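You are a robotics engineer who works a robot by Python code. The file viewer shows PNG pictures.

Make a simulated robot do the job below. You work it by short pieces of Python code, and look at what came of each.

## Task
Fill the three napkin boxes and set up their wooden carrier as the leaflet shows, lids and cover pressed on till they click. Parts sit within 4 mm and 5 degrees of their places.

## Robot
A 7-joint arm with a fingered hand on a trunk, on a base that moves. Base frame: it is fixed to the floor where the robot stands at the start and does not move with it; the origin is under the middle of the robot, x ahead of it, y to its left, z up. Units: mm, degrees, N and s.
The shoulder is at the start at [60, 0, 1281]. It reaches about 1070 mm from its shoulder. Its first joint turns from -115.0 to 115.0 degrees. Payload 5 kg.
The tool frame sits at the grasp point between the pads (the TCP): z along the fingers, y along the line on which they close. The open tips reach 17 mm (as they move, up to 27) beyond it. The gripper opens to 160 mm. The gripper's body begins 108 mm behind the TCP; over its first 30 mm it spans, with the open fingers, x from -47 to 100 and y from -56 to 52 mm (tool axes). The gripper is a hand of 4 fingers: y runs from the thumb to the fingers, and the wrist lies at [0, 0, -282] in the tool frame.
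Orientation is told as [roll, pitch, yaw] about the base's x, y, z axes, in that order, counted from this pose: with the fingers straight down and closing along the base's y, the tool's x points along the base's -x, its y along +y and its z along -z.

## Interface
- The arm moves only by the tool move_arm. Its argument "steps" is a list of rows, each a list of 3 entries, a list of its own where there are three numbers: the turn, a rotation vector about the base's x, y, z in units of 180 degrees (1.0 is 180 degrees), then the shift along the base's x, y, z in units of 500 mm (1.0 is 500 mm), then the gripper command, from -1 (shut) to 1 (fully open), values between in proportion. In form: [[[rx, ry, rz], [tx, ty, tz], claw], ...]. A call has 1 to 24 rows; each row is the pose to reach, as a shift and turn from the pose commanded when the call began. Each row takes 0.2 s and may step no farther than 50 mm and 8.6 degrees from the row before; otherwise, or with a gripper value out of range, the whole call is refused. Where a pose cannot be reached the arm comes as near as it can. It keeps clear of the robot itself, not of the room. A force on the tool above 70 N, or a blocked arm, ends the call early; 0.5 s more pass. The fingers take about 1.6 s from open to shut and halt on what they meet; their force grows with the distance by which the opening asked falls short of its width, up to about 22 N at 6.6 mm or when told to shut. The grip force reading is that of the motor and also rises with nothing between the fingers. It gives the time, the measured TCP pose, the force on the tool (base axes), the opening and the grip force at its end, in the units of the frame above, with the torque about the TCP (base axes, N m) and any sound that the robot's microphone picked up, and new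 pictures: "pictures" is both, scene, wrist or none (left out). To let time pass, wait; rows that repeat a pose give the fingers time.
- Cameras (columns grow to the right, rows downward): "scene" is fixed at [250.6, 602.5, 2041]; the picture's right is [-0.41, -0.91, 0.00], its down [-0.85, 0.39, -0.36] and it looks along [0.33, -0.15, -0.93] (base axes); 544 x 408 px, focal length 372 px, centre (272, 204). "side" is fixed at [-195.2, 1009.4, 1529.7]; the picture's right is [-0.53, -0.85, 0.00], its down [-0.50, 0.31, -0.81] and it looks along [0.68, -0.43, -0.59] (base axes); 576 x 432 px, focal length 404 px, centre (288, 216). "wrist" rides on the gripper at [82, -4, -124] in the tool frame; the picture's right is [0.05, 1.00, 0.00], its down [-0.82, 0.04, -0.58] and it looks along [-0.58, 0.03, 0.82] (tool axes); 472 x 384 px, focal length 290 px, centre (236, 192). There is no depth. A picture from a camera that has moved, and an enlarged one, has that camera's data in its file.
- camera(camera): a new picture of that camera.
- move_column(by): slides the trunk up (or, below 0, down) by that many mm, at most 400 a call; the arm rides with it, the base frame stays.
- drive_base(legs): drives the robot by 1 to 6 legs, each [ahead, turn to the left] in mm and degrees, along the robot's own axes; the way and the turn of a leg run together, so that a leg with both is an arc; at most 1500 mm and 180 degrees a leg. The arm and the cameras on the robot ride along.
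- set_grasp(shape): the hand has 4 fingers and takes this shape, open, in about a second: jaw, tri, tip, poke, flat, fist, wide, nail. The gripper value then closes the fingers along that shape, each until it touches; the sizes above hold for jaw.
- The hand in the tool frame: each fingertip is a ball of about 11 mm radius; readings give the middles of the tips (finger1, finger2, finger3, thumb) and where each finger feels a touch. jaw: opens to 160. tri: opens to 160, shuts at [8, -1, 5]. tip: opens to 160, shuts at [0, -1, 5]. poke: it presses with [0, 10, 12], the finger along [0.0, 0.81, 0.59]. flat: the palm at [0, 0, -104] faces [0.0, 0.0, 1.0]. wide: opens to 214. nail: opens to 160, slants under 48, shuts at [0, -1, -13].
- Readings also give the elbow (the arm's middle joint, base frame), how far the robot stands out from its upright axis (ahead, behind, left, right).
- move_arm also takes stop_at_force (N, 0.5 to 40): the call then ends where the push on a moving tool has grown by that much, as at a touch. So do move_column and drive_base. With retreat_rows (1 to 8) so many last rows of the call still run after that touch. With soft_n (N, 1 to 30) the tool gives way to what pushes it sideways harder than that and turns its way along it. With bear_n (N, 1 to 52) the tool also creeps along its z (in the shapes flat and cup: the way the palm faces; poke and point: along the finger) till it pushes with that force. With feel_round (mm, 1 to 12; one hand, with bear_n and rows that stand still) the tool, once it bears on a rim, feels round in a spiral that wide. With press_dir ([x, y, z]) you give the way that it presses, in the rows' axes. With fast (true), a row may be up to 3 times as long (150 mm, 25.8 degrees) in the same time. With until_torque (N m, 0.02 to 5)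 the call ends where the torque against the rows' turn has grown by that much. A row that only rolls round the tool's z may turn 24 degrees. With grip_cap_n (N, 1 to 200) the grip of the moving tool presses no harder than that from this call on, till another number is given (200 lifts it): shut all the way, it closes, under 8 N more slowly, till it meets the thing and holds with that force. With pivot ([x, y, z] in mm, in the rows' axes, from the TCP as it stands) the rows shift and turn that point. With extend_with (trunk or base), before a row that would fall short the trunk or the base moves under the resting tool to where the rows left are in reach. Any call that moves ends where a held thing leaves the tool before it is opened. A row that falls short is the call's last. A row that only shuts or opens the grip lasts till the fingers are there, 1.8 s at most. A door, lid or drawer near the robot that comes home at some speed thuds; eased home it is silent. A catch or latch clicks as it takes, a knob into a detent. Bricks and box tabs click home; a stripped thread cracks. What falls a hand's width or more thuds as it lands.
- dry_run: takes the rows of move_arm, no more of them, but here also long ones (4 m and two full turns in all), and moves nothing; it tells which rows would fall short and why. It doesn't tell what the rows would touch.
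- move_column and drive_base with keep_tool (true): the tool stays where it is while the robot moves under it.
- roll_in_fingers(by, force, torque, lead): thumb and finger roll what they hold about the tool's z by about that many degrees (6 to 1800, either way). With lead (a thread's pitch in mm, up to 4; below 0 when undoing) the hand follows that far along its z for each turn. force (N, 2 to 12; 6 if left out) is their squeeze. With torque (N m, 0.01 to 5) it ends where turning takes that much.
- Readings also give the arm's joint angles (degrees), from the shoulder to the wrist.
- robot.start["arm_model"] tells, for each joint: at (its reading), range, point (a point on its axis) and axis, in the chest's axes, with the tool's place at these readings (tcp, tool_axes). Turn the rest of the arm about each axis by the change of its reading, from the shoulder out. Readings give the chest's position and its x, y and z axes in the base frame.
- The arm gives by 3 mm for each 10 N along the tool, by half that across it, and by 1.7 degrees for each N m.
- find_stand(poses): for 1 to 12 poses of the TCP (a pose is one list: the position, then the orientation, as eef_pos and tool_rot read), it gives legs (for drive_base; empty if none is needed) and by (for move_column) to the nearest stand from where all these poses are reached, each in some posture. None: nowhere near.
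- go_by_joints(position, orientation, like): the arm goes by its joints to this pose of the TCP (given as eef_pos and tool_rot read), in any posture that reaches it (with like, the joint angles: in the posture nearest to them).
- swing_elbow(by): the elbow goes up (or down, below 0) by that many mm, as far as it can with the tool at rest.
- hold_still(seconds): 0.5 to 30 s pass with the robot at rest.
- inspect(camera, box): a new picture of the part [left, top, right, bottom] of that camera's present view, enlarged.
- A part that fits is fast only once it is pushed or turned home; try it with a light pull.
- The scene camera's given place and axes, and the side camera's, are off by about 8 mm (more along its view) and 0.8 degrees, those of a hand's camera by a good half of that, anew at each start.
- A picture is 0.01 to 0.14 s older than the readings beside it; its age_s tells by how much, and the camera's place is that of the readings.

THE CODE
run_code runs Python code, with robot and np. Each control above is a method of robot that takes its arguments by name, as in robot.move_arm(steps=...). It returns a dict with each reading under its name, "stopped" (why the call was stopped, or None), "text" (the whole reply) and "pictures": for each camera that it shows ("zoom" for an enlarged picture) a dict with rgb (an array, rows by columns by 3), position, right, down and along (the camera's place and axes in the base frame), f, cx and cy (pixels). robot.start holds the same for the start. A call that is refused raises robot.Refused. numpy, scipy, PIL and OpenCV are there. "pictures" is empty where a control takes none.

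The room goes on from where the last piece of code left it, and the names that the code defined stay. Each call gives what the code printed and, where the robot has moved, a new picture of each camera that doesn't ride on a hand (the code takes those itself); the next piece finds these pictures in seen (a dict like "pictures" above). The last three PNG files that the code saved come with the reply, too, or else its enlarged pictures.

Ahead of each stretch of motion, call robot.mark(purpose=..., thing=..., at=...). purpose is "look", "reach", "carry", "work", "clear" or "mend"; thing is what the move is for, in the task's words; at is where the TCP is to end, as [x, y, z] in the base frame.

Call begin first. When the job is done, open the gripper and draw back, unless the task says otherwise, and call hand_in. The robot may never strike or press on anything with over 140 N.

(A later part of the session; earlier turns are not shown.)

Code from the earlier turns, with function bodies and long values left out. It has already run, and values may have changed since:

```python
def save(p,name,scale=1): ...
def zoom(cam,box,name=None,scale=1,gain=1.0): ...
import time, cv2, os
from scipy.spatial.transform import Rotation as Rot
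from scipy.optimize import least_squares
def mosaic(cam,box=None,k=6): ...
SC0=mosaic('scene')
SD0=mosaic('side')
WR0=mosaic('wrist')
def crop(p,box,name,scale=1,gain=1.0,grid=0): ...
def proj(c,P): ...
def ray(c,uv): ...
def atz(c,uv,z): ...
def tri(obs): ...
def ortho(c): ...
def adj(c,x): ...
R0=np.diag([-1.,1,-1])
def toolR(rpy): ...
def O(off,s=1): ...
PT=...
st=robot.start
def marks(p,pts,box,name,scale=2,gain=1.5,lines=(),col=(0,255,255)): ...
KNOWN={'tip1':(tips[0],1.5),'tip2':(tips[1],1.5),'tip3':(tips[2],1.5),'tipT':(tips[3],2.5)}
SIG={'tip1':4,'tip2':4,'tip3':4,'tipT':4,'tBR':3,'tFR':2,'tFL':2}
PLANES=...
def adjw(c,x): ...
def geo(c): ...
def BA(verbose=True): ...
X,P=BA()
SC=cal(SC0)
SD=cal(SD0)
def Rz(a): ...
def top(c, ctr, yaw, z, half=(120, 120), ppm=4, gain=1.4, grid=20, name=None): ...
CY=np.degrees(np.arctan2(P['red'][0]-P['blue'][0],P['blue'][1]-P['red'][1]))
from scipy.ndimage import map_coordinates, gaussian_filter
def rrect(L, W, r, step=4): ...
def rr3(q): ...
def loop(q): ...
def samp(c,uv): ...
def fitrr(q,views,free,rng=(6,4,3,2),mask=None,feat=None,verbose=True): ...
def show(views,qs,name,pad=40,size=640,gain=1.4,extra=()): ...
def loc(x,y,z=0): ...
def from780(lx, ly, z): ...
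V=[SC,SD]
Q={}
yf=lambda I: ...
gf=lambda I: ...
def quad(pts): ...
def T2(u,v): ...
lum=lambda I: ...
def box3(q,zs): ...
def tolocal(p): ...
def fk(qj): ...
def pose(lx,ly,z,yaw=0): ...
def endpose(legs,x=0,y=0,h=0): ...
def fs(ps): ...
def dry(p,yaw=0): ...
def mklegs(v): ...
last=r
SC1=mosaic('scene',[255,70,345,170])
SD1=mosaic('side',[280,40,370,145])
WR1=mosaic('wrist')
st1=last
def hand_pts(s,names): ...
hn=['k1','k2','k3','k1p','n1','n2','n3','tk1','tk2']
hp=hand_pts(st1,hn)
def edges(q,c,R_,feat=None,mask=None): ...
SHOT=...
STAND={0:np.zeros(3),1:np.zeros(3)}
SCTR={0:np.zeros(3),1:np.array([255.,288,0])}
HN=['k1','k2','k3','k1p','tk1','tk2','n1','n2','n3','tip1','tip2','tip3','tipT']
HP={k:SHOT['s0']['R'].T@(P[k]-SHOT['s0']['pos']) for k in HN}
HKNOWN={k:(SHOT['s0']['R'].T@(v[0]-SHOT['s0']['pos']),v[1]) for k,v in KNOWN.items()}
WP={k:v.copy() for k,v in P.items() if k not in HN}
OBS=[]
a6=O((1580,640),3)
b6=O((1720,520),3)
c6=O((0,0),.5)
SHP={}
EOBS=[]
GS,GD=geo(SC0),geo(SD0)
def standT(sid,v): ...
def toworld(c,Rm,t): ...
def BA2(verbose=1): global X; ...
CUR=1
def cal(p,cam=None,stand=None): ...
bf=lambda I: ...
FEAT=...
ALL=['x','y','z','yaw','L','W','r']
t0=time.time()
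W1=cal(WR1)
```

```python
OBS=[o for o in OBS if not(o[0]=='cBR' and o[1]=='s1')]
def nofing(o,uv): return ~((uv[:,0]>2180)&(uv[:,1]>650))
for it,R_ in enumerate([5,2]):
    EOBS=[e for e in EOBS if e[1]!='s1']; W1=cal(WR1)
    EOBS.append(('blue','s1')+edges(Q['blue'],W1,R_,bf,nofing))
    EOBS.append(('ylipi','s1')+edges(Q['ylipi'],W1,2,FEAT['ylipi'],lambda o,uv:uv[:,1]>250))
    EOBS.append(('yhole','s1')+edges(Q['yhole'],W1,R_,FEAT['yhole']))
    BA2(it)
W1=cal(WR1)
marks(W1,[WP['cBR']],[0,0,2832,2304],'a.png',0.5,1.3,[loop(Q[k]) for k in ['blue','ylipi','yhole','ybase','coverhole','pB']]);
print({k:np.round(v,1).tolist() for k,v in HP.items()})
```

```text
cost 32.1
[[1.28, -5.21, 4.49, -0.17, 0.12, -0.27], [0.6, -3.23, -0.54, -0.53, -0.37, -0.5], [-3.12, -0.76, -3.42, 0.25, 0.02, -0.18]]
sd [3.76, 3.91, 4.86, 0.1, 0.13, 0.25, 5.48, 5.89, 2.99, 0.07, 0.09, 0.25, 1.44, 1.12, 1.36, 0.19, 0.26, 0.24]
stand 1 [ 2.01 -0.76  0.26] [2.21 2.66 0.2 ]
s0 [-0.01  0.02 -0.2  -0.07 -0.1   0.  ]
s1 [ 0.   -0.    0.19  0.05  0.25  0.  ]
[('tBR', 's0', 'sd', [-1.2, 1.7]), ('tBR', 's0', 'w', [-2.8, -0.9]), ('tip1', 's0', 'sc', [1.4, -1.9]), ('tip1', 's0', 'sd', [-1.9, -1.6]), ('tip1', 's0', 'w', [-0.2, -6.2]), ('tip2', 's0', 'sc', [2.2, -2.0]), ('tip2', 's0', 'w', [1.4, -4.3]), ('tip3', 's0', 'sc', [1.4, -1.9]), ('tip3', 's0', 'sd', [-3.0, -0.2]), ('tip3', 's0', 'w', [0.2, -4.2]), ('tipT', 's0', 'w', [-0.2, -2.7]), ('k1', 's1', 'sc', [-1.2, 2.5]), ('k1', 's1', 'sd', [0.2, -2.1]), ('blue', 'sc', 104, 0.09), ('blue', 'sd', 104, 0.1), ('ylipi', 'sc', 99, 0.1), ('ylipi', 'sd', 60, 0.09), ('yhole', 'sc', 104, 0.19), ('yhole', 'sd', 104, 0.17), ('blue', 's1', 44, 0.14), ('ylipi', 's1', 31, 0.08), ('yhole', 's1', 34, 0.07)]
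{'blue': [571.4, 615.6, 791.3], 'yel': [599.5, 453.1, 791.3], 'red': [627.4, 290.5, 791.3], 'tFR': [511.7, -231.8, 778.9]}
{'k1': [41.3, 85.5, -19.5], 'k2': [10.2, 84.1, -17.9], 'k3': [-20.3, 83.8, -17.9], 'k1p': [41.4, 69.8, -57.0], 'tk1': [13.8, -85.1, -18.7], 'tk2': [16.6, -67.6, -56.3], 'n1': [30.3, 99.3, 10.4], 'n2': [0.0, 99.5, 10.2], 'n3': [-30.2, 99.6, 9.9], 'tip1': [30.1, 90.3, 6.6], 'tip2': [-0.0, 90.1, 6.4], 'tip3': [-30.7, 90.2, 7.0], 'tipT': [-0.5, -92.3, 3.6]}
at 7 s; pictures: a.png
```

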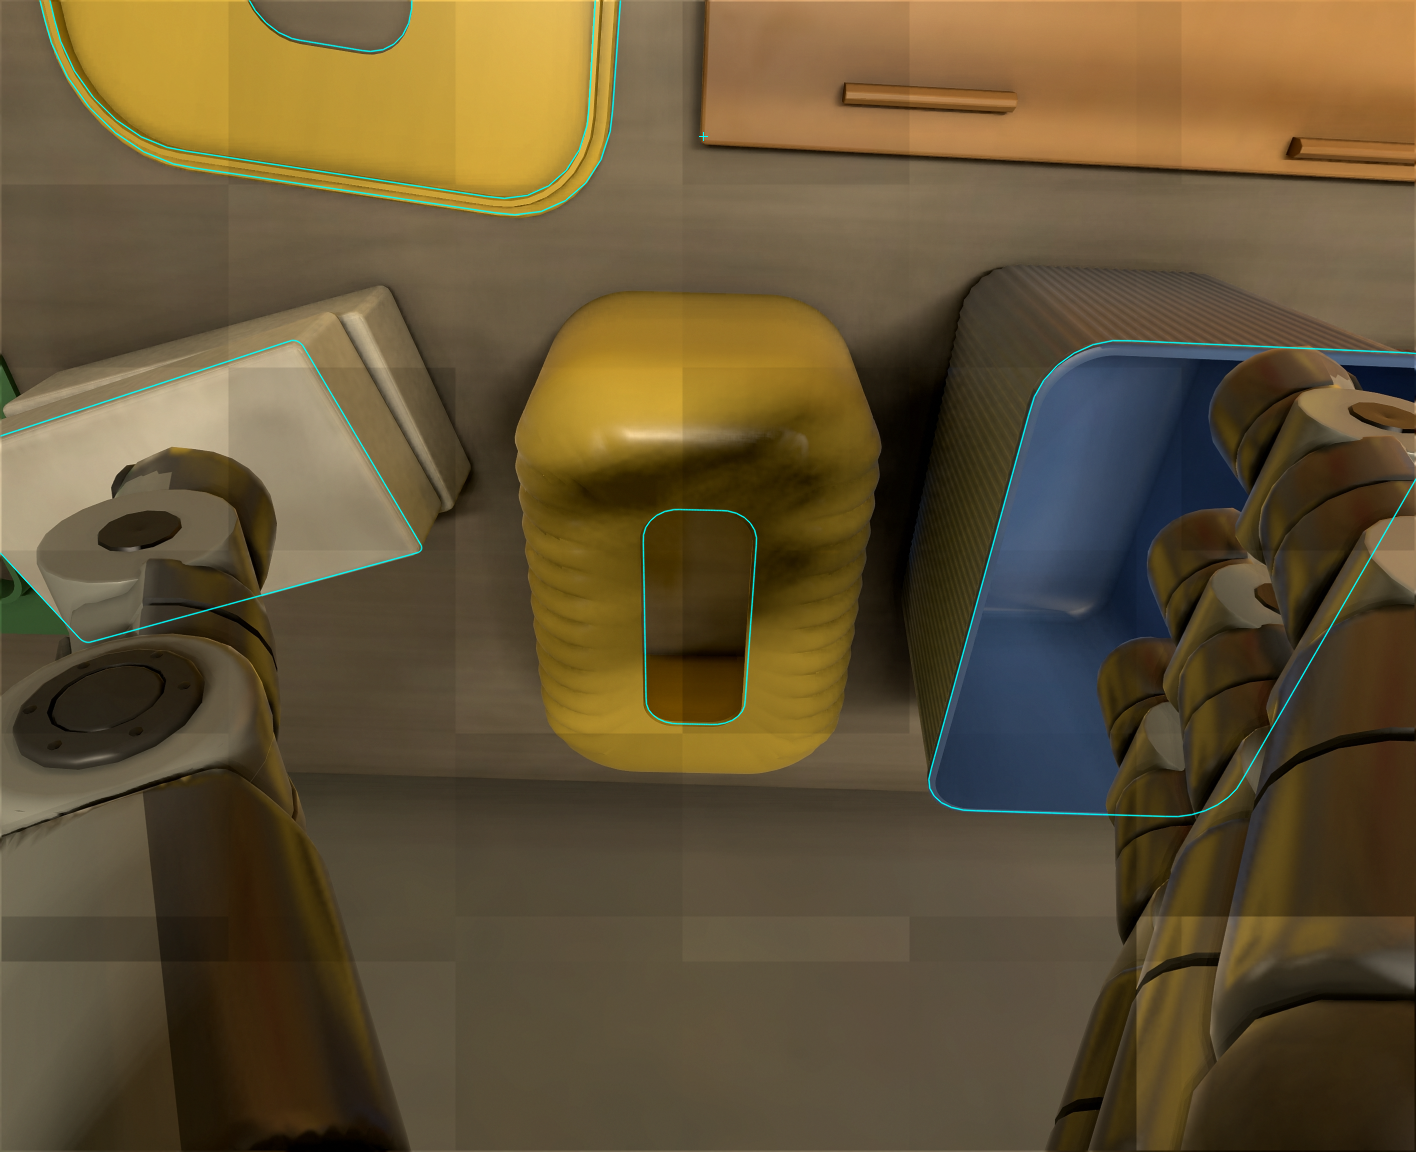

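```python
def w2o(p): 
    Rm,t=standT(CUR,STAND[CUR]); return Rm.T@(np.asarray(p,float)-t)
def cur(r=None):
    r=r or last; Rm,t=standT(CUR,STAND[CUR])
    return Rm@np.array(r['eef_pos'])+t, Rm@toolR(r['tool_rot'])
def TR(yaw,pitch=0,roll=0):  # world tool orientation; pitch/roll about the yawed axes
    return Rz(yaw)@Rot.from_euler('xy',[roll,pitch],degrees=True).as_matrix()@R0
def yawof(Rm): 
    return np.degrees(np.arctan2(-Rm[0,1],Rm[1,1]))
def claw(w): return float(np.clip(w/80-1,-1,1))
CLAW=1.0
def plan(wps,v=45,w=8.0,blend=60,ramp=2.0,start=None,endv=0.25):
    p0,R_0=start or cur(); Rm,_=standT(CUR,STAND[CUR])
    K=[np.zeros(6)]; cl=[]; Rl=R_0; c=CLAW
    for wp in wps:
        p=np.asarray(wp[0],float); Rl=wp[1] if len(wp)>1 and wp[1] is not None else Rl
        if len(wp)>2 and wp[2] is not None: c=claw(wp[2])
        rv=np.degrees(Rot.from_matrix(Rl@R_0.T).as_rotvec())
        K.append(np.r_[Rm.T@(p-p0),Rm.T@rv]); cl.append(c)
    K=np.array(K); n=len(K)-1
    bl=blend if np.ndim(blend) else [blend]*n
    Ls=[max(np.linalg.norm(K[i+1,:3]-K[i,:3]),np.linalg.norm(K[i+1,3:]-K[i,3:])*v/w,1e-6) for i in range(n)]
    D=[K[0]]; S=[0]; prev=K[0]
    for i in range(1,n+1):
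        if i<n:
            fa=min(bl[i-1]/Ls[i-1],0.5 if i>1 else 0.8); fb=min(bl[i-1]/Ls[i],0.5 if i<n-1 else 0.8)
            A=K[i]+(K[i-1]-K[i])*fa; B=K[i]+(K[i+1]-K[i])*fb
        else: A=B=K[i]
        for t in np.linspace(0,1,30)[1:]: D.append(prev+(A-prev)*t); S.append(i-1)
        if i<n:
            for t in np.linspace(0,1,30)[1:]: D.append((1-t)**2*A+2*t*(1-t)*K[i]+t*t*B); S.append(i-1 if t<.5 else i)
        prev=B
    D=np.array(D); d=np.diff(D,axis=0)
    u=np.r_[0,np.cumsum(np.maximum(np.maximum(np.linalg.norm(d[:,:3],axis=1)/v,np.linalg.norm(d[:,3:],axis=1)/w),1e-9))]
    N=1
    while True:
        k=np.arange(N); sp=np.minimum(1,np.minimum((k+1)/(ramp+0.5),endv+(N-1-k)/(ramp+0.7)))
        if sp.sum()>=u[-1]: break
        N+=1
    uu=np.cumsum(sp)*u[-1]/sp.sum()
    rows=np.stack([np.interp(uu,u,D[:,j]) for j in range(6)],1)
    cs=[cl[S[min(np.searchsorted(u,x),len(S)-1)]] for x in uu]
    return rows,cs
def fmt(rows,cs): return [[[float(a) for a in r[3:]/180],[float(a) for a in r[:3]/500],float(c)] for r,c in zip(rows,cs)]
def rep(r):
    p,Rm=cur(r); e=Rot.from_matrix(Rz(-CY)@Rm@R0).as_euler('xyz',degrees=True)
    print('t',r['t'],'loc',tolocal(p).round(1),'rpy',e.round(1),'F',r['ft_force'],'M',r['moment'],'w',r['grip_width'],'gf',r['gripper_force'],'stop',r['stopped'])
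    known=('t:','eef_pos','tool_rot','ft_force:','moment','grip_width','gripper_force','shape','elbow','trunk travel','robot x','stands out','chest')
    for l in r['text'].split('\n'):
        if not l.startswith(known): print('   ',l)
def run(rows,cs,quiet=False,**kw):
    global last,CLAW
    assert len(rows)<=24,len(rows)
    r=robot.move_arm(steps=fmt(rows,cs),**kw); last=r; CLAW=cs[-1]
    if not quiet: rep(r)
    return r
def go(wps,v=45,w=8.0,blend=60,ramp=2.0,check=True,endv=0.25,**kw):
    rows,cs=plan(wps,v,w,blend,ramp,endv=endv)
    assert len(rows)<=24,len(rows)
    if check:
        t=robot.dry_run(steps=fmt(rows,cs))['text']
        if not t.startswith('every row'): raise RuntimeError(t)
    return run(rows,cs,**kw)
def grip(wd,**kw):
    return run(np.zeros((1,6)),[claw(wd)],**kw)
def mark(pu,th,at): robot.mark(purpose=pu,thing=th,at=[float(round(a)) for a in w2o(at)])
def XY(q,z): return np.array([q['x'],q['y'],z])
CC=WP['yel'].copy(); CY=np.degrees(np.arctan2(WP['red'][0]-WP['blue'][0],WP['blue'][1]-WP['red'][1]))
q=Q['ylipi']; print(q)
mark('reach','yellow base',XY(q,798))
go([(XY(q,1015),TR(q['yaw']-180),136)])
last=robot.move_column(by=-120); rep(last); print(last['chest position'])
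```

```text
{'x': np.float64(735.5751629313153), 'y': np.float64(96.47872077899095), 'z': np.float64(787.8553039054401), 'yaw': np.float64(94.3907802816554), 'L': np.float64(183.75959167136253), 'W': np.float64(118.90527415863494), 'r': np.float64(34.45194016370075)}
t 10.1 loc [  73.7 -376.8 1014.7] rpy [  0.    0.1 -95.2] F [0.5, 0.8, -1.1] M [-0.01, -0.03, -0.01] w 134.6 gf 0.1 stop None
    fingertips: [[29.3, 78.6, 6.5], [0.5, 77.7, 5.8], [-29.7, 77.7, 6.2], [0.6, -81.1, 3.4]]
    joint angles: [20.6, 29.4, -16.8, 118.1, 4.4, 39.9, -53.1]
    joints allow a turn about the tool's z of: [320.0, -170.0]
t 12.1 loc [  74.6 -376.3  895.9] rpy [ -0.    0.2 -95.3] F [-0.3, -0.3, 0.3] M [-0.02, 0.0, 0.01] w 134.6 gf 0.0 stop None
    fingertips: [[29.3, 78.6, 6.5], [0.5, 77.7, 5.8], [-29.7, 77.7, 6.2], [0.6, -81.1, 3.4]]
    joint angles: [19.6, 29.8, -18.0, 118.1, 5.6, 39.9, -54.1]
[253.9, 288.0, 1162.8]
at 12 s; pictures: scene, side
```

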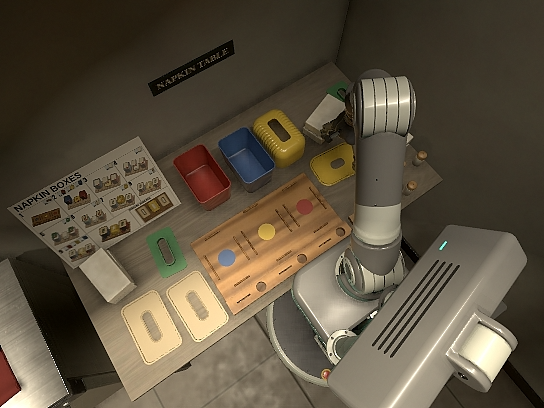

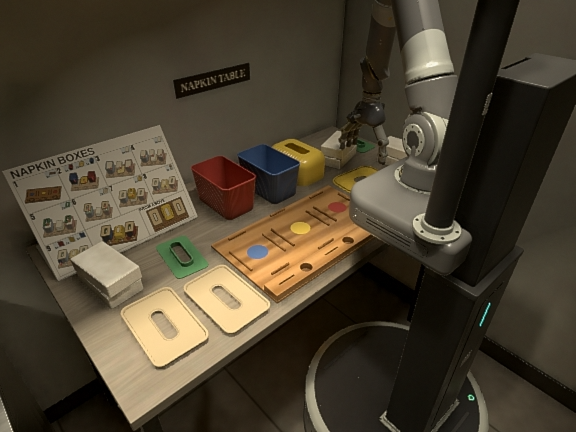

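```python
def shot(name,k=3,box=None):
    m=mosaic('wrist',box,k)
    SHOT[name]=dict(stand=CUR,pos=np.array(last['eef_pos']),R=toolR(last['tool_rot']),w=geo(m))
    return m
print(tolocal(XY(q,0)))
WR2=shot('s2',6)
W2=cal(WR2)
marks(W2,[WP['jarB'],WP['jarC']],[0,0,2832,2304],'a.png',0.5,1.3,[loop(Q[k]) for k in ['ylipi','yhole','pC','pB']]);
SD2=mosaic('side',[325,90,415,200])
crop(SD2,[1950,540,2500,1200],'b.png',1.6,1.8)
```

```text
[  73.58293269 -374.54492131    0.        ]
at 12 s; pictures: a.png, b.png
```

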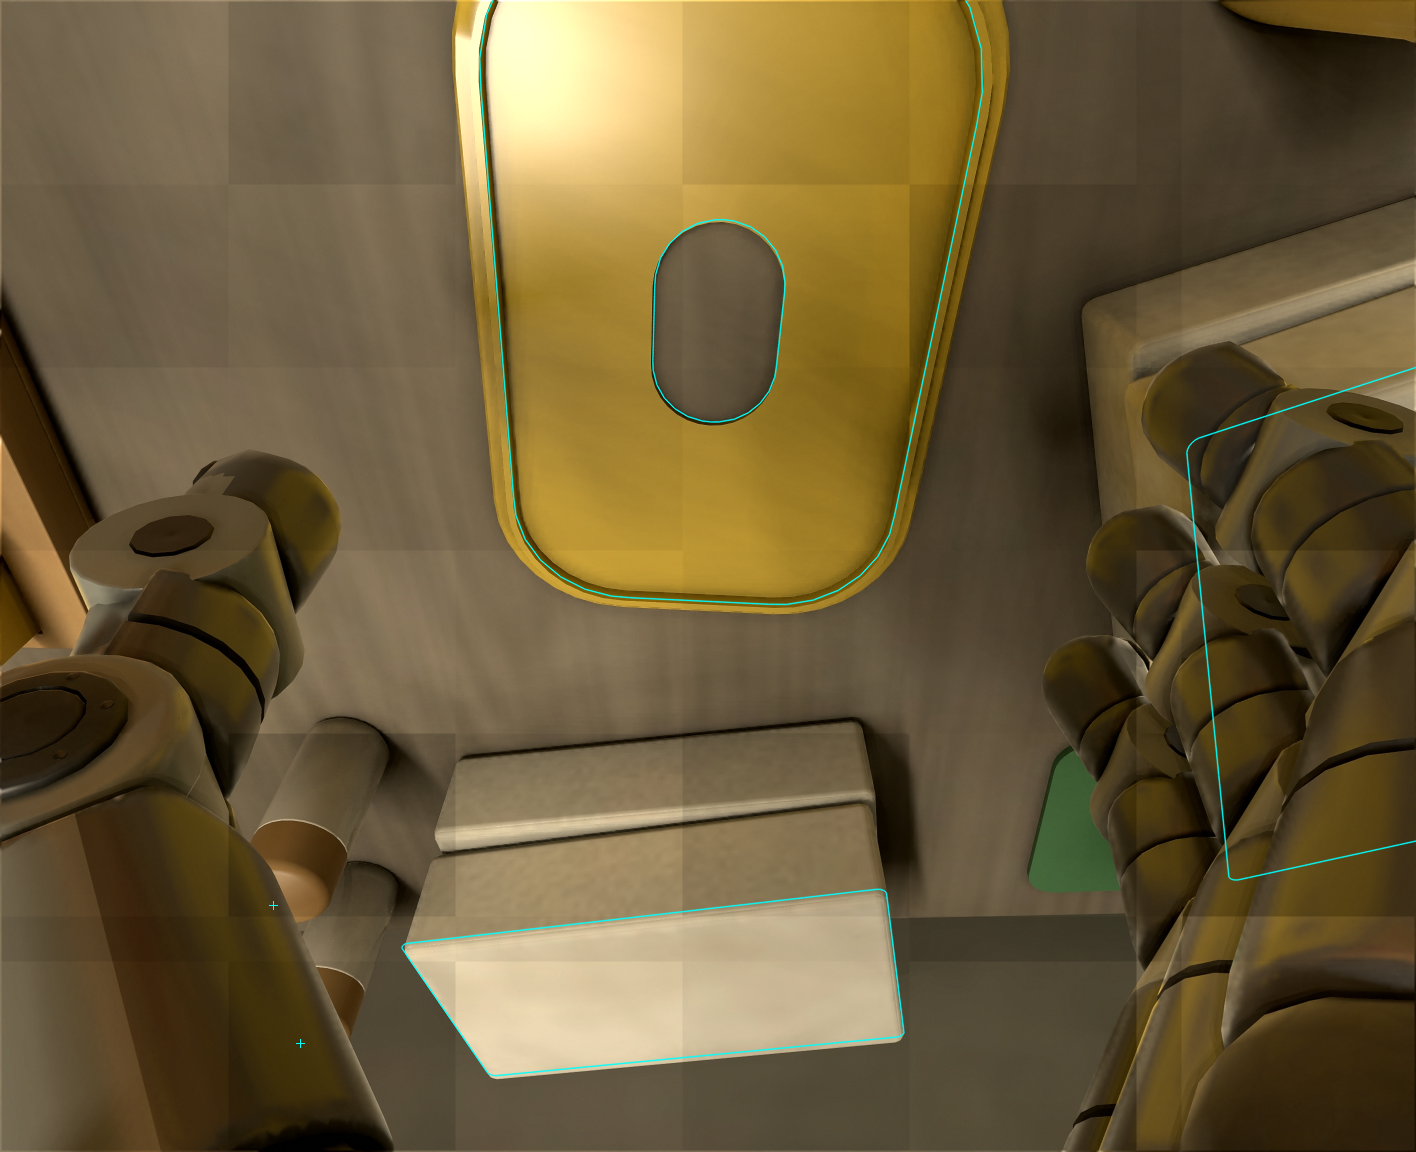

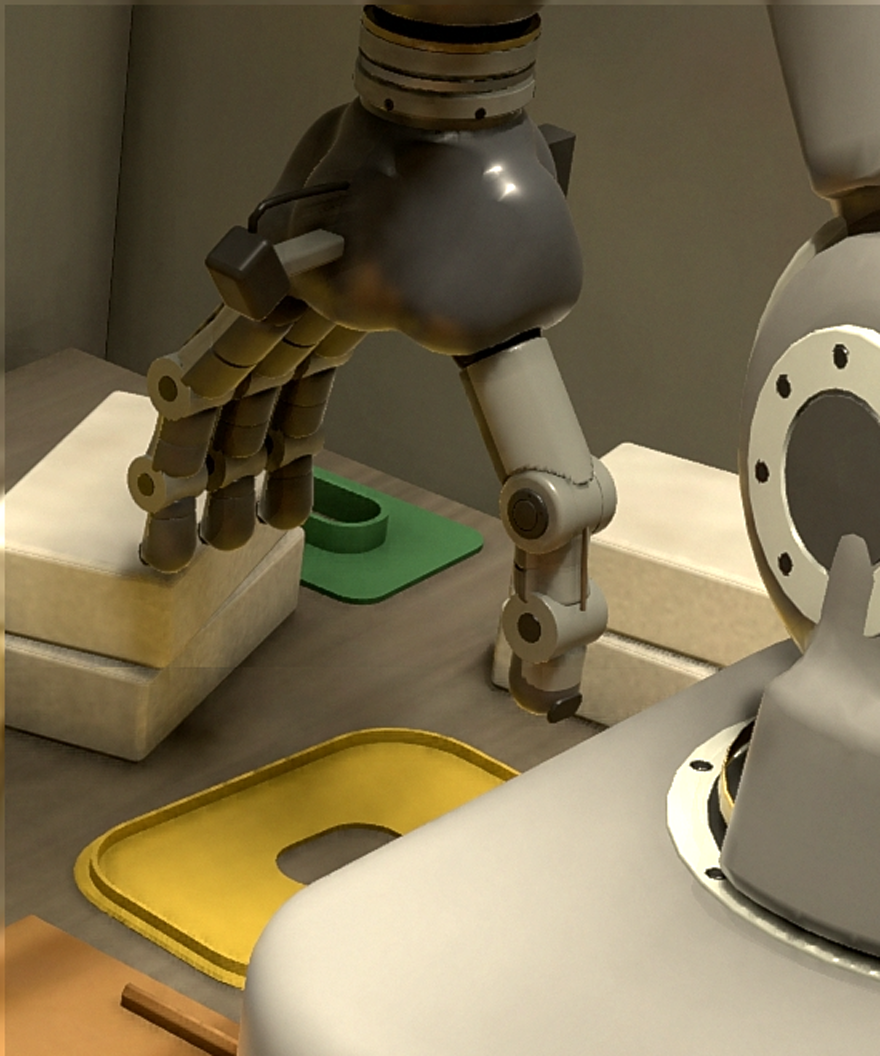

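```python
EOBS.append(('ylipi','s2')+edges(Q['ylipi'],W2,1.5,FEAT['ylipi'],lambda o,uv:(uv[:,1]>1000)|(uv[:,0]<1200)))
EOBS.append(('yhole','s2')+edges(Q['yhole'],W2,2,FEAT['yhole']))
BA2()
def intool(c,uv,xt,r=None):
    p,Rm=cur(r); d=Rm.T@ray(c,uv)[0]; o=Rm.T@(c['position']-p); return o+d*(xt-o[0])/d[0]
b7=O((1950,540),1.6); S2=cal(SD2)
for n,uv,xt in [('k1',(146,485),41.3),('k1p',(166,387),41.4),('tk1',(530,627),13.8),('tk2',(526,511),16.6)]: print(n,intool(S2,b7(*uv),xt).round(1))
p,Rm=cur(); W2=cal(WR2)
print('pB corners in tool',((loop(Q['pB'])-p)@Rm)[np.argsort(((loop(Q['pB'])-p)@Rm)[:,1])[:3]].round(1))
print('low pack corner',(Rm.T@(atz(W2,c6(1086,305),780)[0]-p)).round(1),(Rm.T@(atz(W2,c6(1133,355),818)[0]-p)).round(1))
print(Q['ylipi'],Q['yhole'])
```

```text
cost 33.8
[[1.7, -6.06, 3.1, -0.19, 0.13, -0.29], [1.72, -4.72, -1.42, -0.55, -0.37, -0.53], [-3.0, -0.96, -3.4, 0.31, -0.02, -0.17]]
sd [3.54, 3.58, 4.15, 0.1, 0.13, 0.23, 4.97, 5.28, 2.63, 0.07, 0.08, 0.23, 1.16, 0.96, 1.02, 0.19, 0.25, 0.2]
stand 1 [ 1.52 -0.97  0.23] [1.96 2.26 0.19]
s0 [-0.01  0.02 -0.1  -0.07 -0.15  0.  ]
s1 [-0.01 -0.05  0.32  0.05  0.17  0.01]
s2 [ 0.01  0.05 -0.17  0.01  0.   -0.  ]
[('tBR', 's0', 'sd', [-1.0, 1.9]), ('tBR', 's0', 'w', [-2.6, -0.4]), ('tip1', 's0', 'sc', [0.9, -1.9]), ('tip1', 's0', 'sd', [-2.4, -1.3]), ('tip1', 's0', 'w', [-0.2, -5.1]), ('tip2', 's0', 'sc', [1.8, -2.1]), ('tip2', 's0', 'sd', [-2.0, -0.9]), ('tip2', 's0', 'w', [1.3, -3.1]), ('tip3', 's0', 'sc', [0.8, -2.0]), ('tip3', 's0', 'sd', [-3.5, 0.1]), ('tip3', 's0', 'w', [0.1, -2.8]), ('tipT', 's0', 'w', [-0.8, -2.0]), ('k1', 's1', 'sc', [-1.2, 2.7]), ('k1', 's1', 'sd', [0.2, -2.0]), ('blue', 'sc', 104, 0.1), ('blue', 'sd', 104, 0.1), ('ylipi', 'sc', 99, 0.11), ('ylipi', 'sd', 60, 0.1), ('yhole', 'sc',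 104, 0.16), ('yhole', 'sd', 104, 0.21), ('blue', 's1', 44, 0.16), ('ylipi', 's1', 31, 0.06), ('yhole', 's1', 34, 0.08), ('ylipi', 's2', 56, 0.04), ('yhole', 's2', 104, 0.09)]
{'blue': [570.9, 614.2, 791.9], 'yel': [598.9, 452.0, 791.9], 'red': [626.8, 289.7, 791.9], 'tFR': [511.1, -231.7, 779.7]}
k1 [ 41.3  81.  -19.5]
k1p [ 41.4  75.2 -60. ]
tk1 [ 13.8 -82.2 -20.5]
tk2 [ 16.6 -75.2 -62. ]
pB corners in tool [[ 7.5 97.4 37.9]
 [ 8.3 97.5 37.9]
 [ 6.8 97.5 37.9]]
low pack corner [ 13.  101.3 115.9] [12.9 99.3 77.9]
{'x': np.float64(734.7223755447926), 'y': np.float64(95.93291257139433), 'z': np.float64(788.5915121389966), 'yaw': np.float64(94.38576516881092), 'L': np.float64(183.50180036479443), 'W': np.float64(118.6591886108823), 'r': np.float64(34.322572344673674)} {'x': np.float64(734.857151634907), 'y': np.float64(95.79792508550725), 'z': np.float64(783.2499507114047), 'yaw': np.float64(94.24871971498997), 'L': np.float64(57.57939136190396), 'W': np.float64(35.622426852342265), 'r': 17.5}
at 12 s; pictures: none, as the robot has not moved
```

```python
def refresh():
    global SC,SD,V,CC,CY
    SC=cal(SC0); SD=cal(SD0); V=[SC,SD]
    CC=WP['yel'].copy(); CY=np.degrees(np.arctan2(WP['red'][0]-WP['blue'][0],WP['blue'][1]-WP['red'][1]))
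    for k,f in dict(red=FEAT['red'],coverhole=FEAT['coverhole'],lid1=lambda I:I[...,0],lid2=lambda I:I[...,0],g1=gf,pA=lum,pB=lum,pC=lum).items():
        if k not in SHP: Q[k].update(fitrr(Q[k],V,['x','y','z','yaw'],rng=(3,2),feat=f,verbose=False))
refresh()
q=Q['ylipi']; Ry=TR(q['yaw']-180); c0=XY(q,0)-Ry[:,1]*0.7
go([(c0+[0,0,806],Ry)],v=35)
go([(c0+[0,0,793],Ry)],v=3,stop_at_force=3,ramp=0.5)
```

```text
t 13.5 loc [  71.6 -375.   804.8] rpy [ -0.1   0.2 -95.3] F [0.4, 0.4, -0.2] M [-0.03, 0.0, -0.03] w 134.6 gf 0.1 stop None
    fingertips: [[29.3, 78.6, 6.5], [0.5, 77.7, 5.8], [-29.7, 77.7, 6.2], [0.6, -81.1, 3.4]]
    joint angles: [24.4, 40.8, -12.4, 117.5, 13.4, 27.6, -54.7]
    joints allow a turn about the tool's z of: [290.0, -180.0]
t 14.9 loc [  72.7 -372.9  796.5] rpy [ -0.1  -0.2 -95.2] F [-0.3, 0.2, -0.4] M [0.02, -0.07, 0.01] w 134.3 gf 0.1 stop stopped in row 5: the force on the tool changed by as much as was asked; the commanded pose now lies on the row's line, as far along as the tool got
    fingertips: [[30.8, 79.1, 5.7], [0.5, 77.7, 5.8], [-29.7, 77.7, 6.2], [0.6, -81.1, 3.4]]
    touch: [[35.6, 85.2, 16.7], -, -, -]
    joint angles: [24.2, 41.7, -12.1, 117.3, 13.8, 26.5, -54.2]
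    joints allow a turn about the tool's z of: [280.0, -180.0]
    stopped in row 5: the force on the tool changed by as much as was asked; the commanded pose now lies on the row's line, as far along as the tool got
at 15 s; pictures: scene, side
```

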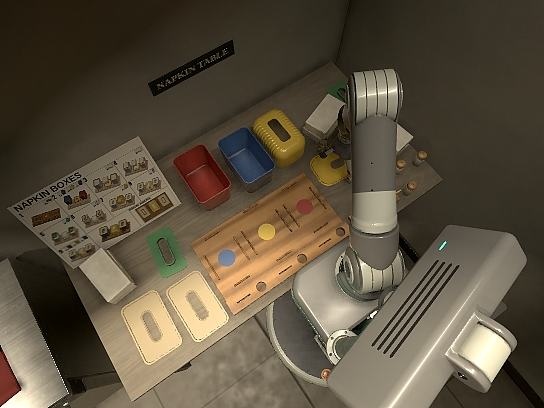

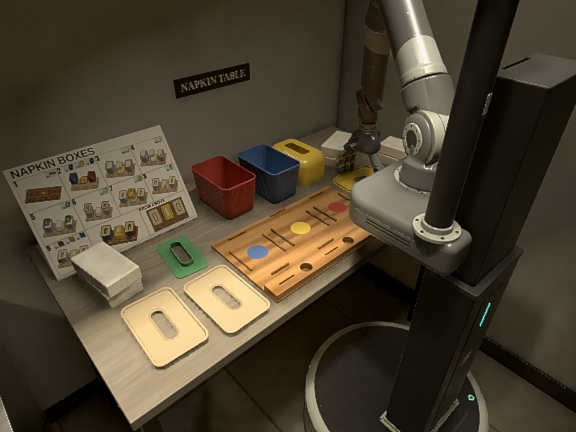

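```python
def meas(r=None):
    r=r or last; Rm,t=standT(CUR,STAND[CUR])
    return Rm@np.array(r['eef_pos'])+t, Rm@toolR(r['tool_rot'])
# running estimate of the commanded pose, kept in the robot's own frame
EST=[np.array(last['eef_pos'],float),toolR(last['tool_rot'])]
EST[0][:2]=0.5*EST[0][:2]+0.5*w2o(c0)[:2]; EST[1]=standT(CUR,STAND[CUR])[0].T@Ry
def cur(r=None):
    if r is not None: return meas(r)
    Rm,t=standT(CUR,STAND[CUR]); return Rm@EST[0]+t, Rm@EST[1]
def sync(g=1.0):
    EST[0]=EST[0]+g*(np.array(last['eef_pos'])-EST[0])
    EST[1]=Rot.from_rotvec(g*Rot.from_matrix(toolR(last['tool_rot'])@EST[1].T).as_rotvec()).as_matrix()@EST[1]
def run(rows,cs,quiet=False,gain=0.4,**kw):
    global last,CLAW
    assert len(rows)<=24,len(rows)
    r=robot.move_arm(steps=fmt(rows,cs),**kw); last=r; CLAW=cs[-1]
    end=np.array(rows[-1],float)
    if r['stopped']:
        Pk=np.vstack([np.zeros(6),rows]); tt=np.linspace(0,len(rows),400); D=np.stack([np.interp(tt,np.arange(len(Pk)),Pk[:,j]) for j in range(6)],1)
        end=D[np.argmin(np.linalg.norm(D[:,:3]+EST[0]-np.array(r['eef_pos']),axis=1))]
    EST[0]=EST[0]+end[:3]; EST[1]=Rot.from_rotvec(np.radians(end[3:])).as_matrix()@EST[1]
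    dev=np.array(r['eef_pos'])-EST[0]
    if any(k in kw for k in('bear_n','soft_n','feel_round','retreat_rows')) or np.linalg.norm(dev)>5 and np.linalg.norm(r['ft_force'])<5: sync(1.0)
    elif np.linalg.norm(r['ft_force'])<4 and np.abs(rows).max()>0: sync(gain)
    if not quiet: rep(r); print('    dev',(Rz(-CY)@dev).round(1))
    return r
def rep(r):
    p,Rm=meas(r); e=Rot.from_matrix(Rz(-CY)@Rm@R0).as_euler('xyz',degrees=True)
    print('t',r['t'],'loc',tolocal(p).round(1),'rpy',e.round(1),'F',r['ft_force'],'M',r['moment'],'w',r['grip_width'],'gf',r['gripper_force'],'stop',r['stopped'])
    known=('t:','eef_pos','tool_rot','ft_force:','moment','grip_width','gripper_force','shape','elbow','trunk travel','robot x','stands out','chest','joints allow','stopped in')
    for l in r['text'].split('\n'):
        if not l.startswith(known): print('   ',l)
def wpic(k=2,box=None): return cal(mosaic('wrist',box,k))
grip(0,grip_cap_n=12)
W=wpic(); marks(W,[],[0,0,944,768],'a.png',1.2,1.4,[loop(Q[k]) for k in ['ylipi','yhole']]);
```

```text
t 16.0 loc [  74.1 -372.5  797.4] rpy [  0.   -0.3 -95.2] F [1.0, 0.1, 4.2] M [0.04, -0.07, 0.01] w 114.5 gf 0.0 stop None
    mean force: [0.75, -0.05, 1.61]
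    fingertips: [[30.1, 67.5, 6.6], [-0.6, 65.6, 6.1], [-29.7, 65.7, 6.1], [0.5, -76.8, 4.0]]
    touch: [[32.8, 71.9, 18.1], [1.0, 61.3, 13.3], [-30.4, 59.3, 14.2], [-1.0, -69.1, 12.6]]
    joint angles: [24.3, 41.6, -12.1, 117.4, 13.9, 26.4, -54.2]
    dev [1.3 0.9 0.9]
at 16 s; pictures: scene, side, a.png
```

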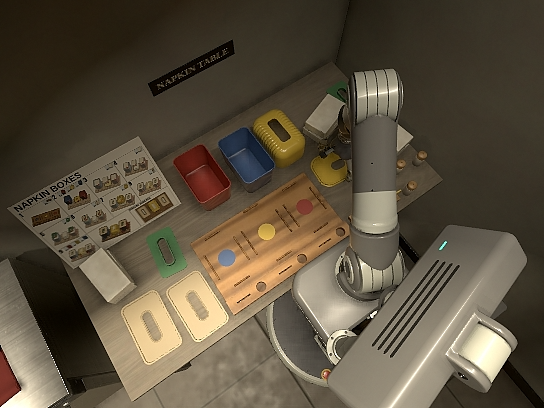

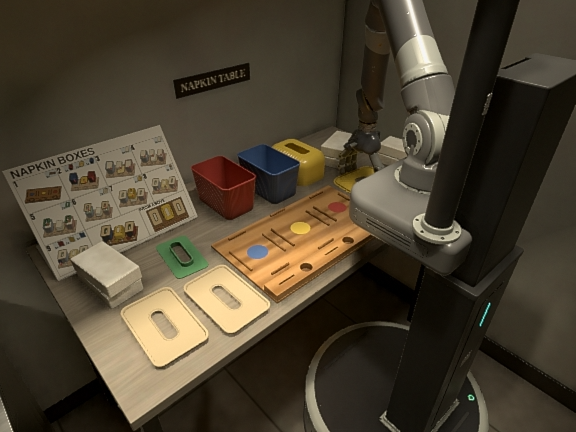

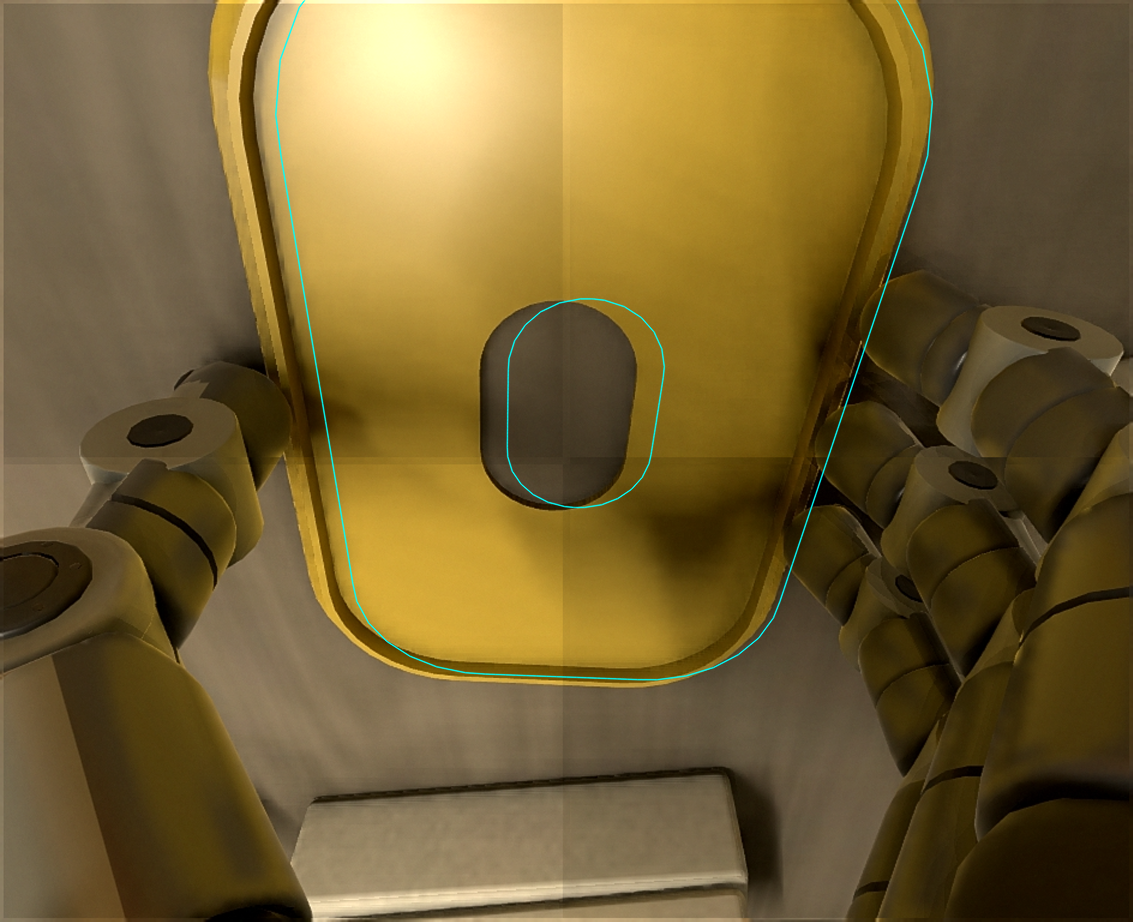

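```python
last=robot.hold_still(seconds=0.5); rep(last)
z=zoom('wrist',[60,130,160,210],'a.png',2,2.5)
z=zoom('wrist',[310,100,440,260],'b.png',2,2.5)
z=zoom('side',[330,150,390,200],'c.png',2,2)
```

```text
t 16.5 loc [  73.5 -372.5  797.9] rpy [ -0.1  -0.3 -95.2] F [-1.3, -0.9, 5.4] M [0.03, -0.07, -0.01] w 111.8 gf 4.9 stop None
    mean force: [-0.04, -0.02, 3.59]
    fingertips: [[29.8, 66.6, 7.1], [0.3, 64.2, 6.6], [-30.8, 63.6, 5.9], [0.3, -73.9, 3.7]]
    touch: [[33.0, 67.2, 16.9], [-0.4, 56.9, 10.6], [-29.6, 56.8, 11.9], [0.0, -65.8, 9.5]]
    joint angles: [24.2, 41.5, -12.1, 117.4, 13.8, 26.5, -54.2]
at 16 s; pictures: scene, side, a.png, b.png, c.png
```

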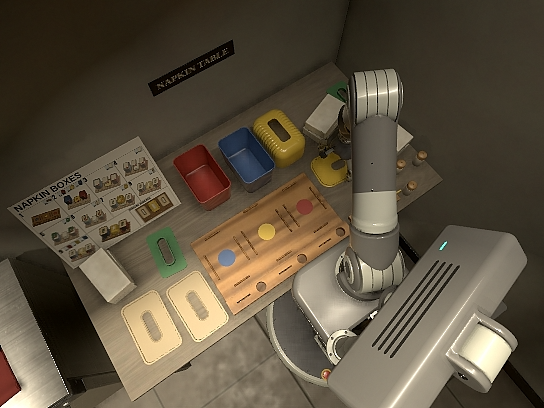

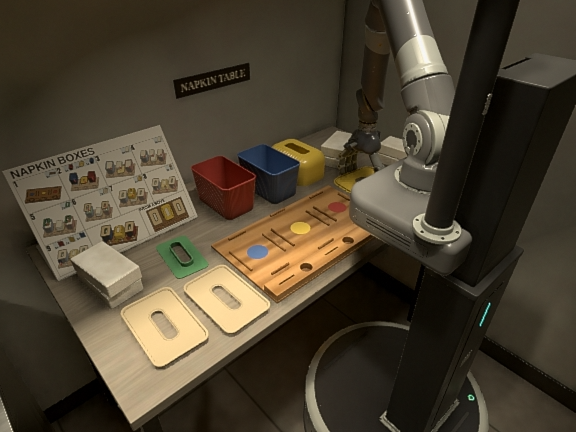

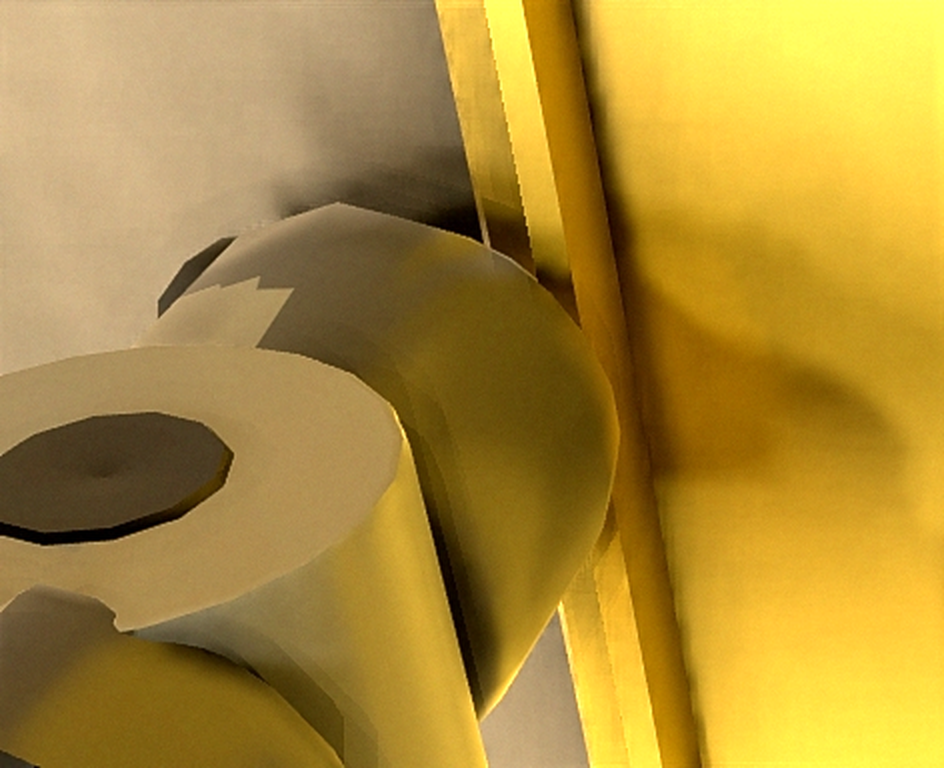

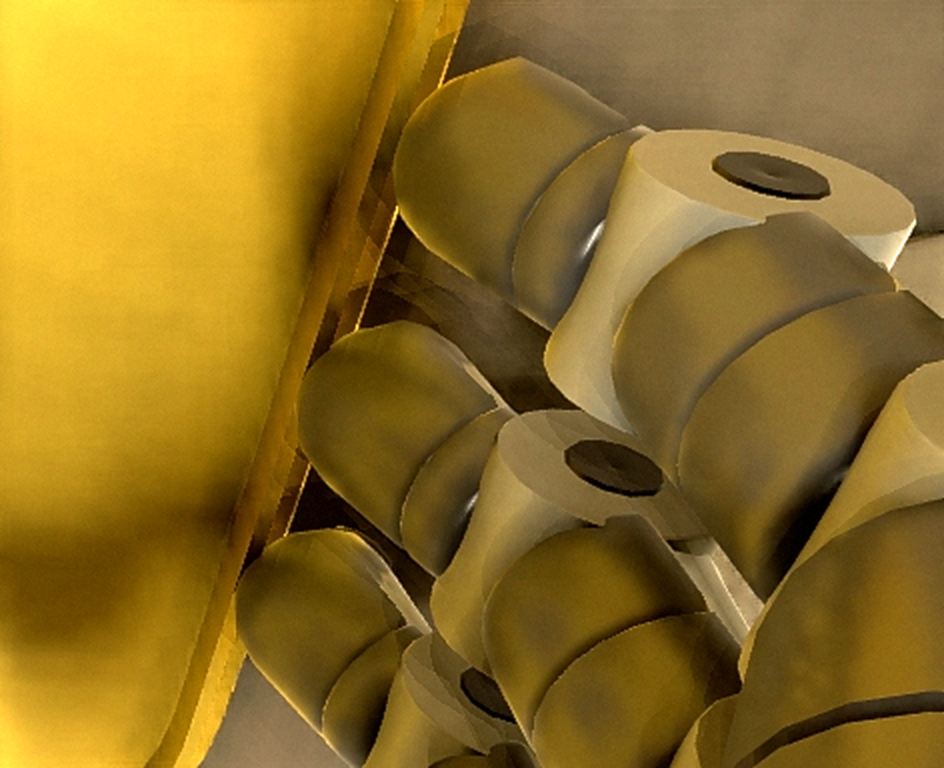

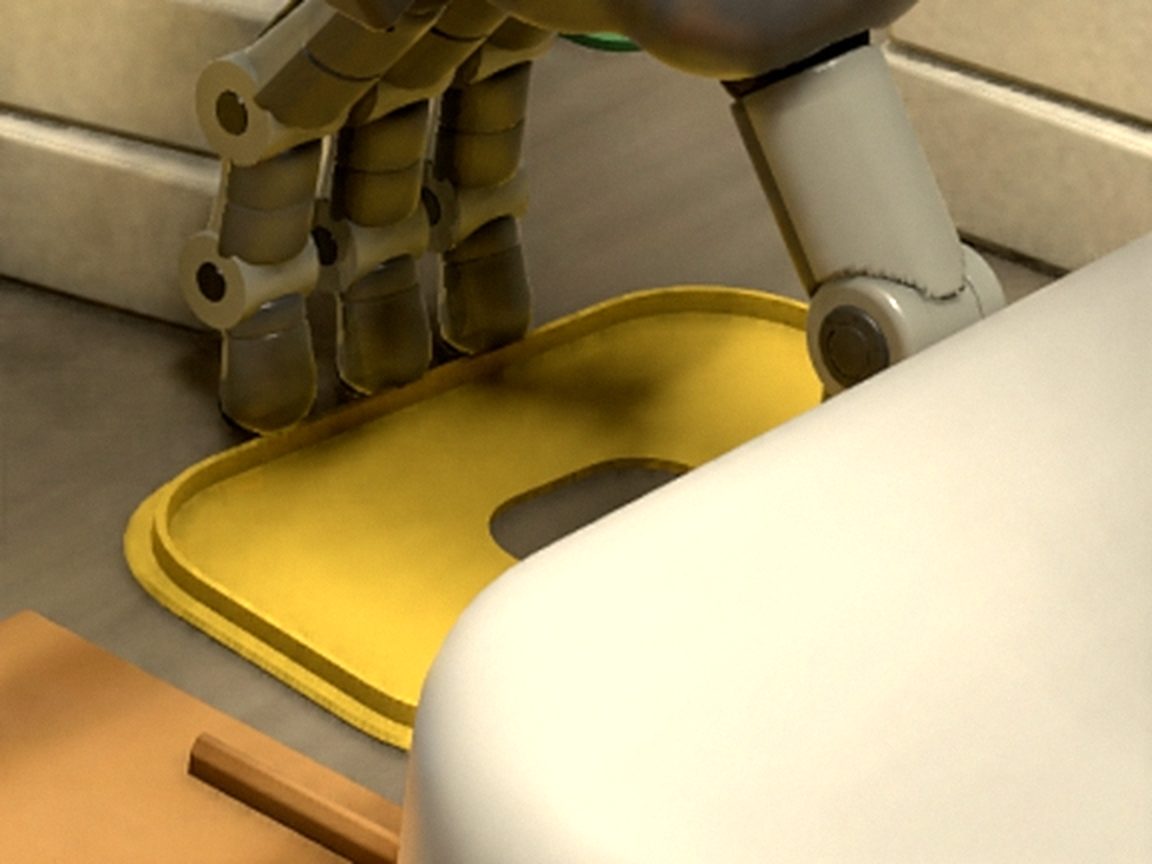

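```python
mark('carry','yellow base',loc(0,0,812))
p,Rm=cur()
rows=np.zeros((7,6)); rows[:,2]=[1.5,4,9,17,27,35,39]
run(rows,[-1]*7)
W=wpic(3); p,Rm=meas()
qh=dict(Q['yhole']); c=p-Rm[:,1]*5; qh.update(x=qh['x']-Rm[0,1]*5,y=qh['y']-Rm[1,1]*5,z=qh['z']+39,rx=0,ry=0)
qh=fitrr(qh,[W],['x','y','z','yaw'],rng=(5,3,2),feat=FEAT['yhole'])
ql=fitrr(dict(Q['ylipi'],x=qh['x'],y=qh['y'],z=qh['z']+5.3,yaw=qh['yaw'],rx=0,ry=0),[W],['x','y','z','yaw','rx','ry'],rng=(2,1.5,1),feat=FEAT['ylipi'])
marks(W,[],[0,0,1416,1152],'a.png',0.8,1.4,[loop(qh),loop(ql)]);
print((Rm.T@(XY(qh,qh['z'])-p)).round(1),(Rm.T@(XY(ql,ql['z'])-p)).round(1),yawof(Rm))
```

```text
t 18.0 loc [  71.  -373.   810.1] rpy [ -0.2  -0.3 -95.2] F [-0.1, 0.0, -0.2] M [-0.01, -0.02, -0.03] w 89.5 gf 0.1 stop stopped in row 5: the held thing left the tool; the commanded pose is now the measured one
    fingertips: [[30.2, 54.6, 5.8], [0.1, 51.5, 7.4], [-29.5, 50.5, 5.3], [0.5, -59.7, 3.9]]
    joint angles: [23.6, 40.1, -12.9, 117.7, 12.7, 28.1, -53.9]
    dev [-1.7  0.4 -0. ]
{'x': 729.3, 'y': 99.1, 'z': 830.9, 'yaw': 82.9, 'L': 57.6, 'W': 35.6, 'r': 17.5, 'rx': 0.0, 'ry': 0.0} med 0.61 in 0.54
{'x': 731.7, 'y': 95.2, 'z': 837.7, 'yaw': 82.4, 'L': 183.5, 'W': 118.7, 'r': 34.3, 'rx': 4.1, 'ry': -2.4} med 0.46 in 0.65
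[  2.8  -2.7 -20.8] [ -1.3  -0.6 -27.6] -85.47224119285792
at 21 s; pictures: scene, side, a.png
```

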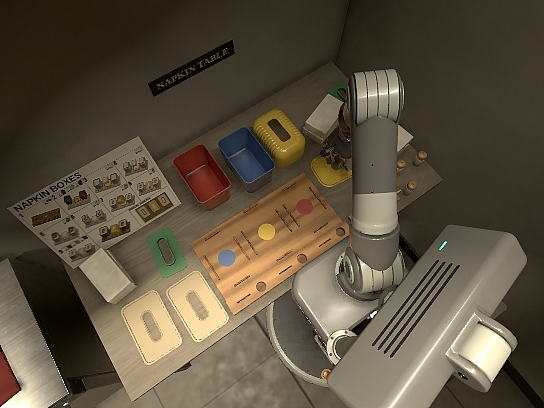

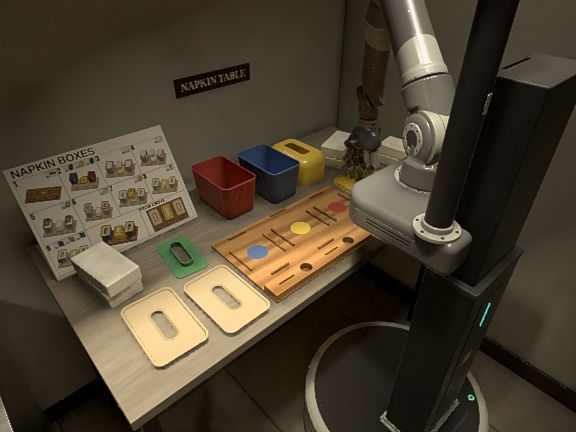

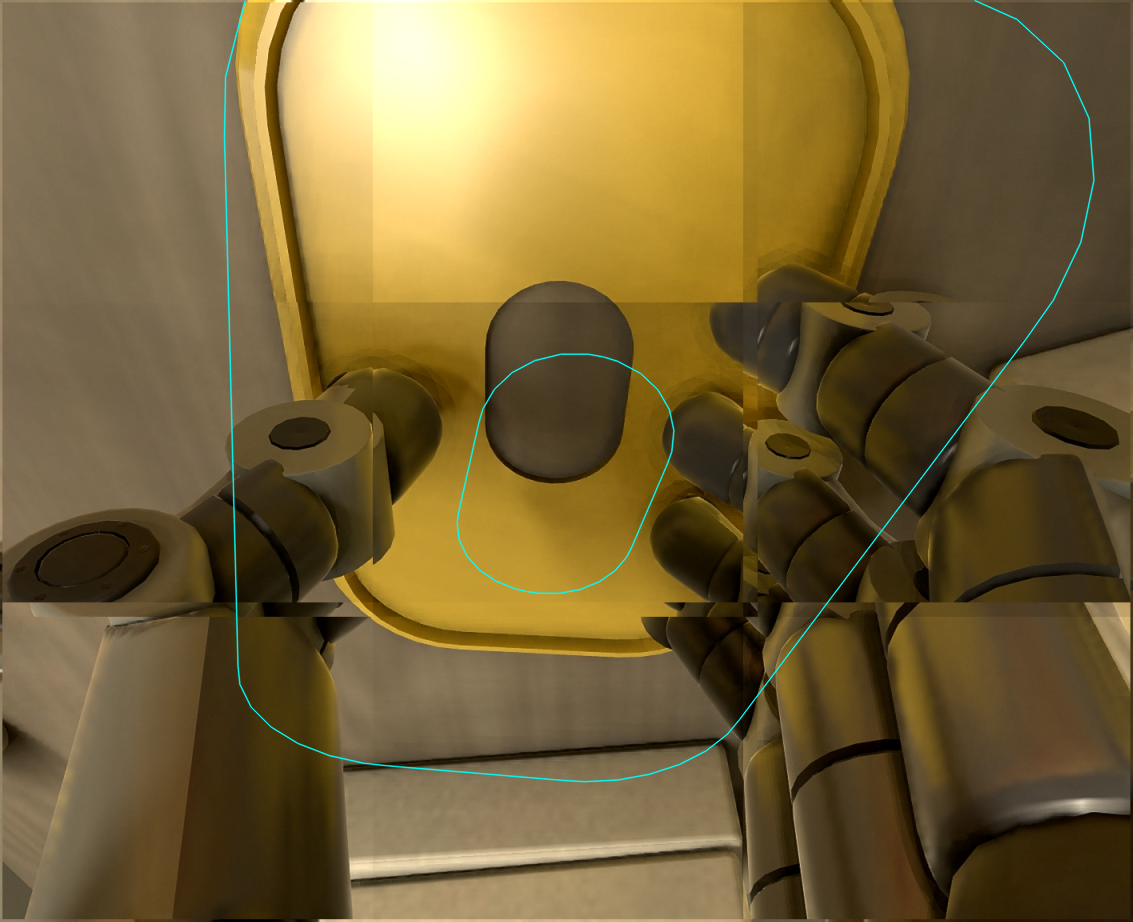

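```python
sync(0.7)
W=wpic(3)
qh=fitrr(dict(Q['yhole'],x=Q['yhole']['x']-5),[W],['x','y','yaw'],rng=(5,3,2),feat=FEAT['yhole'],mask=lambda vi,o,uv:abs(o[:,0])>12)
YB=fitrr(dict(Q['ylipi'],x=qh['x'],y=qh['y'],yaw=qh['yaw']),[W],['x','y','yaw'],rng=(2,1.5,1),feat=FEAT['ylipi'])
Ry=TR(YB['yaw']-180)
g=XY(YB,0)-Ry[:,1]*41
mark('mend','yellow base',g+[0,0,790])
go([(g+[0,0,835],Ry)],v=30)
last=robot.set_grasp(shape='nail'); CLAW=1.0; rep(last)
grip(48)
W=wpic(2); marks(W,[],[0,0,944,768],'a.png',1.2,1.6,[loop(YB)]);
zoom('side',[320,120,410,195],'b.png',2,2);
```

```text
{'x': 728.7, 'y': 93.1, 'z': 783.2, 'yaw': 92.9, 'L': 57.6, 'W': 35.6, 'r': 17.5} med 0.11 in 0.98
{'x': 728.6, 'y': 93.3, 'z': 788.6, 'yaw': 93.7, 'L': 183.5, 'W': 118.7, 'r': 34.3} med 0.07 in 0.92
t 22.0 loc [  28.5 -370.9  834.4] rpy [  0.   -0.2 -95.6] F [-0.2, -1.2, -0.7] M [0.0, 0.02, -0.01] w 0.0 gf 12.2 stop None
    fingertips: [[30.3, 1.0, 3.5], [0.1, 9.2, 6.6], [-29.6, 1.1, 4.0], [0.7, -9.1, 3.3]]
    joint angles: [26.1, 33.9, -13.4, 124.9, 12.0, 26.6, -56.0]
    dev [ 2.3  0.3 -0.6]
t 23.1 loc [  28.9 -370.6  834.8] rpy [  0.2   0.1 -95.9] F [0.6, 0.2, 0.7] M [0.02, -0.01, 0.02] w 159.3 gf 0.1 stop None
    fingertips: [[29.7, 116.1, -7.3], [0.9, 85.7, 7.8], [-30.1, 115.0, -7.0], [0.0, -84.4, 8.8]]
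    joint angles: [26.4, 33.8, -13.1, 124.8, 12.3, 26.8, -56.2]
t 25.8 loc [  28.8 -370.6  834.8] rpy [  0.2   0.2 -95.9] F [0.1, 0.1, 0.3] M [0.0, -0.01, -0.03] w 47.3 gf 0.0 stop None
    mean force: [0.05, -0.08, 0.02]
    fingertips: [[29.9, 122.4, -13.1], [0.1, 32.9, -12.5], [-29.5, 121.5, -11.3], [-0.3, -37.1, -11.8]]
    joint angles: [26.4, 33.8, -13.2, 124.8, 12.2, 26.8, -56.2]
    dev [1.7 0.4 0. ]
at 26 s; pictures: scene, side, a.png, b.png
```

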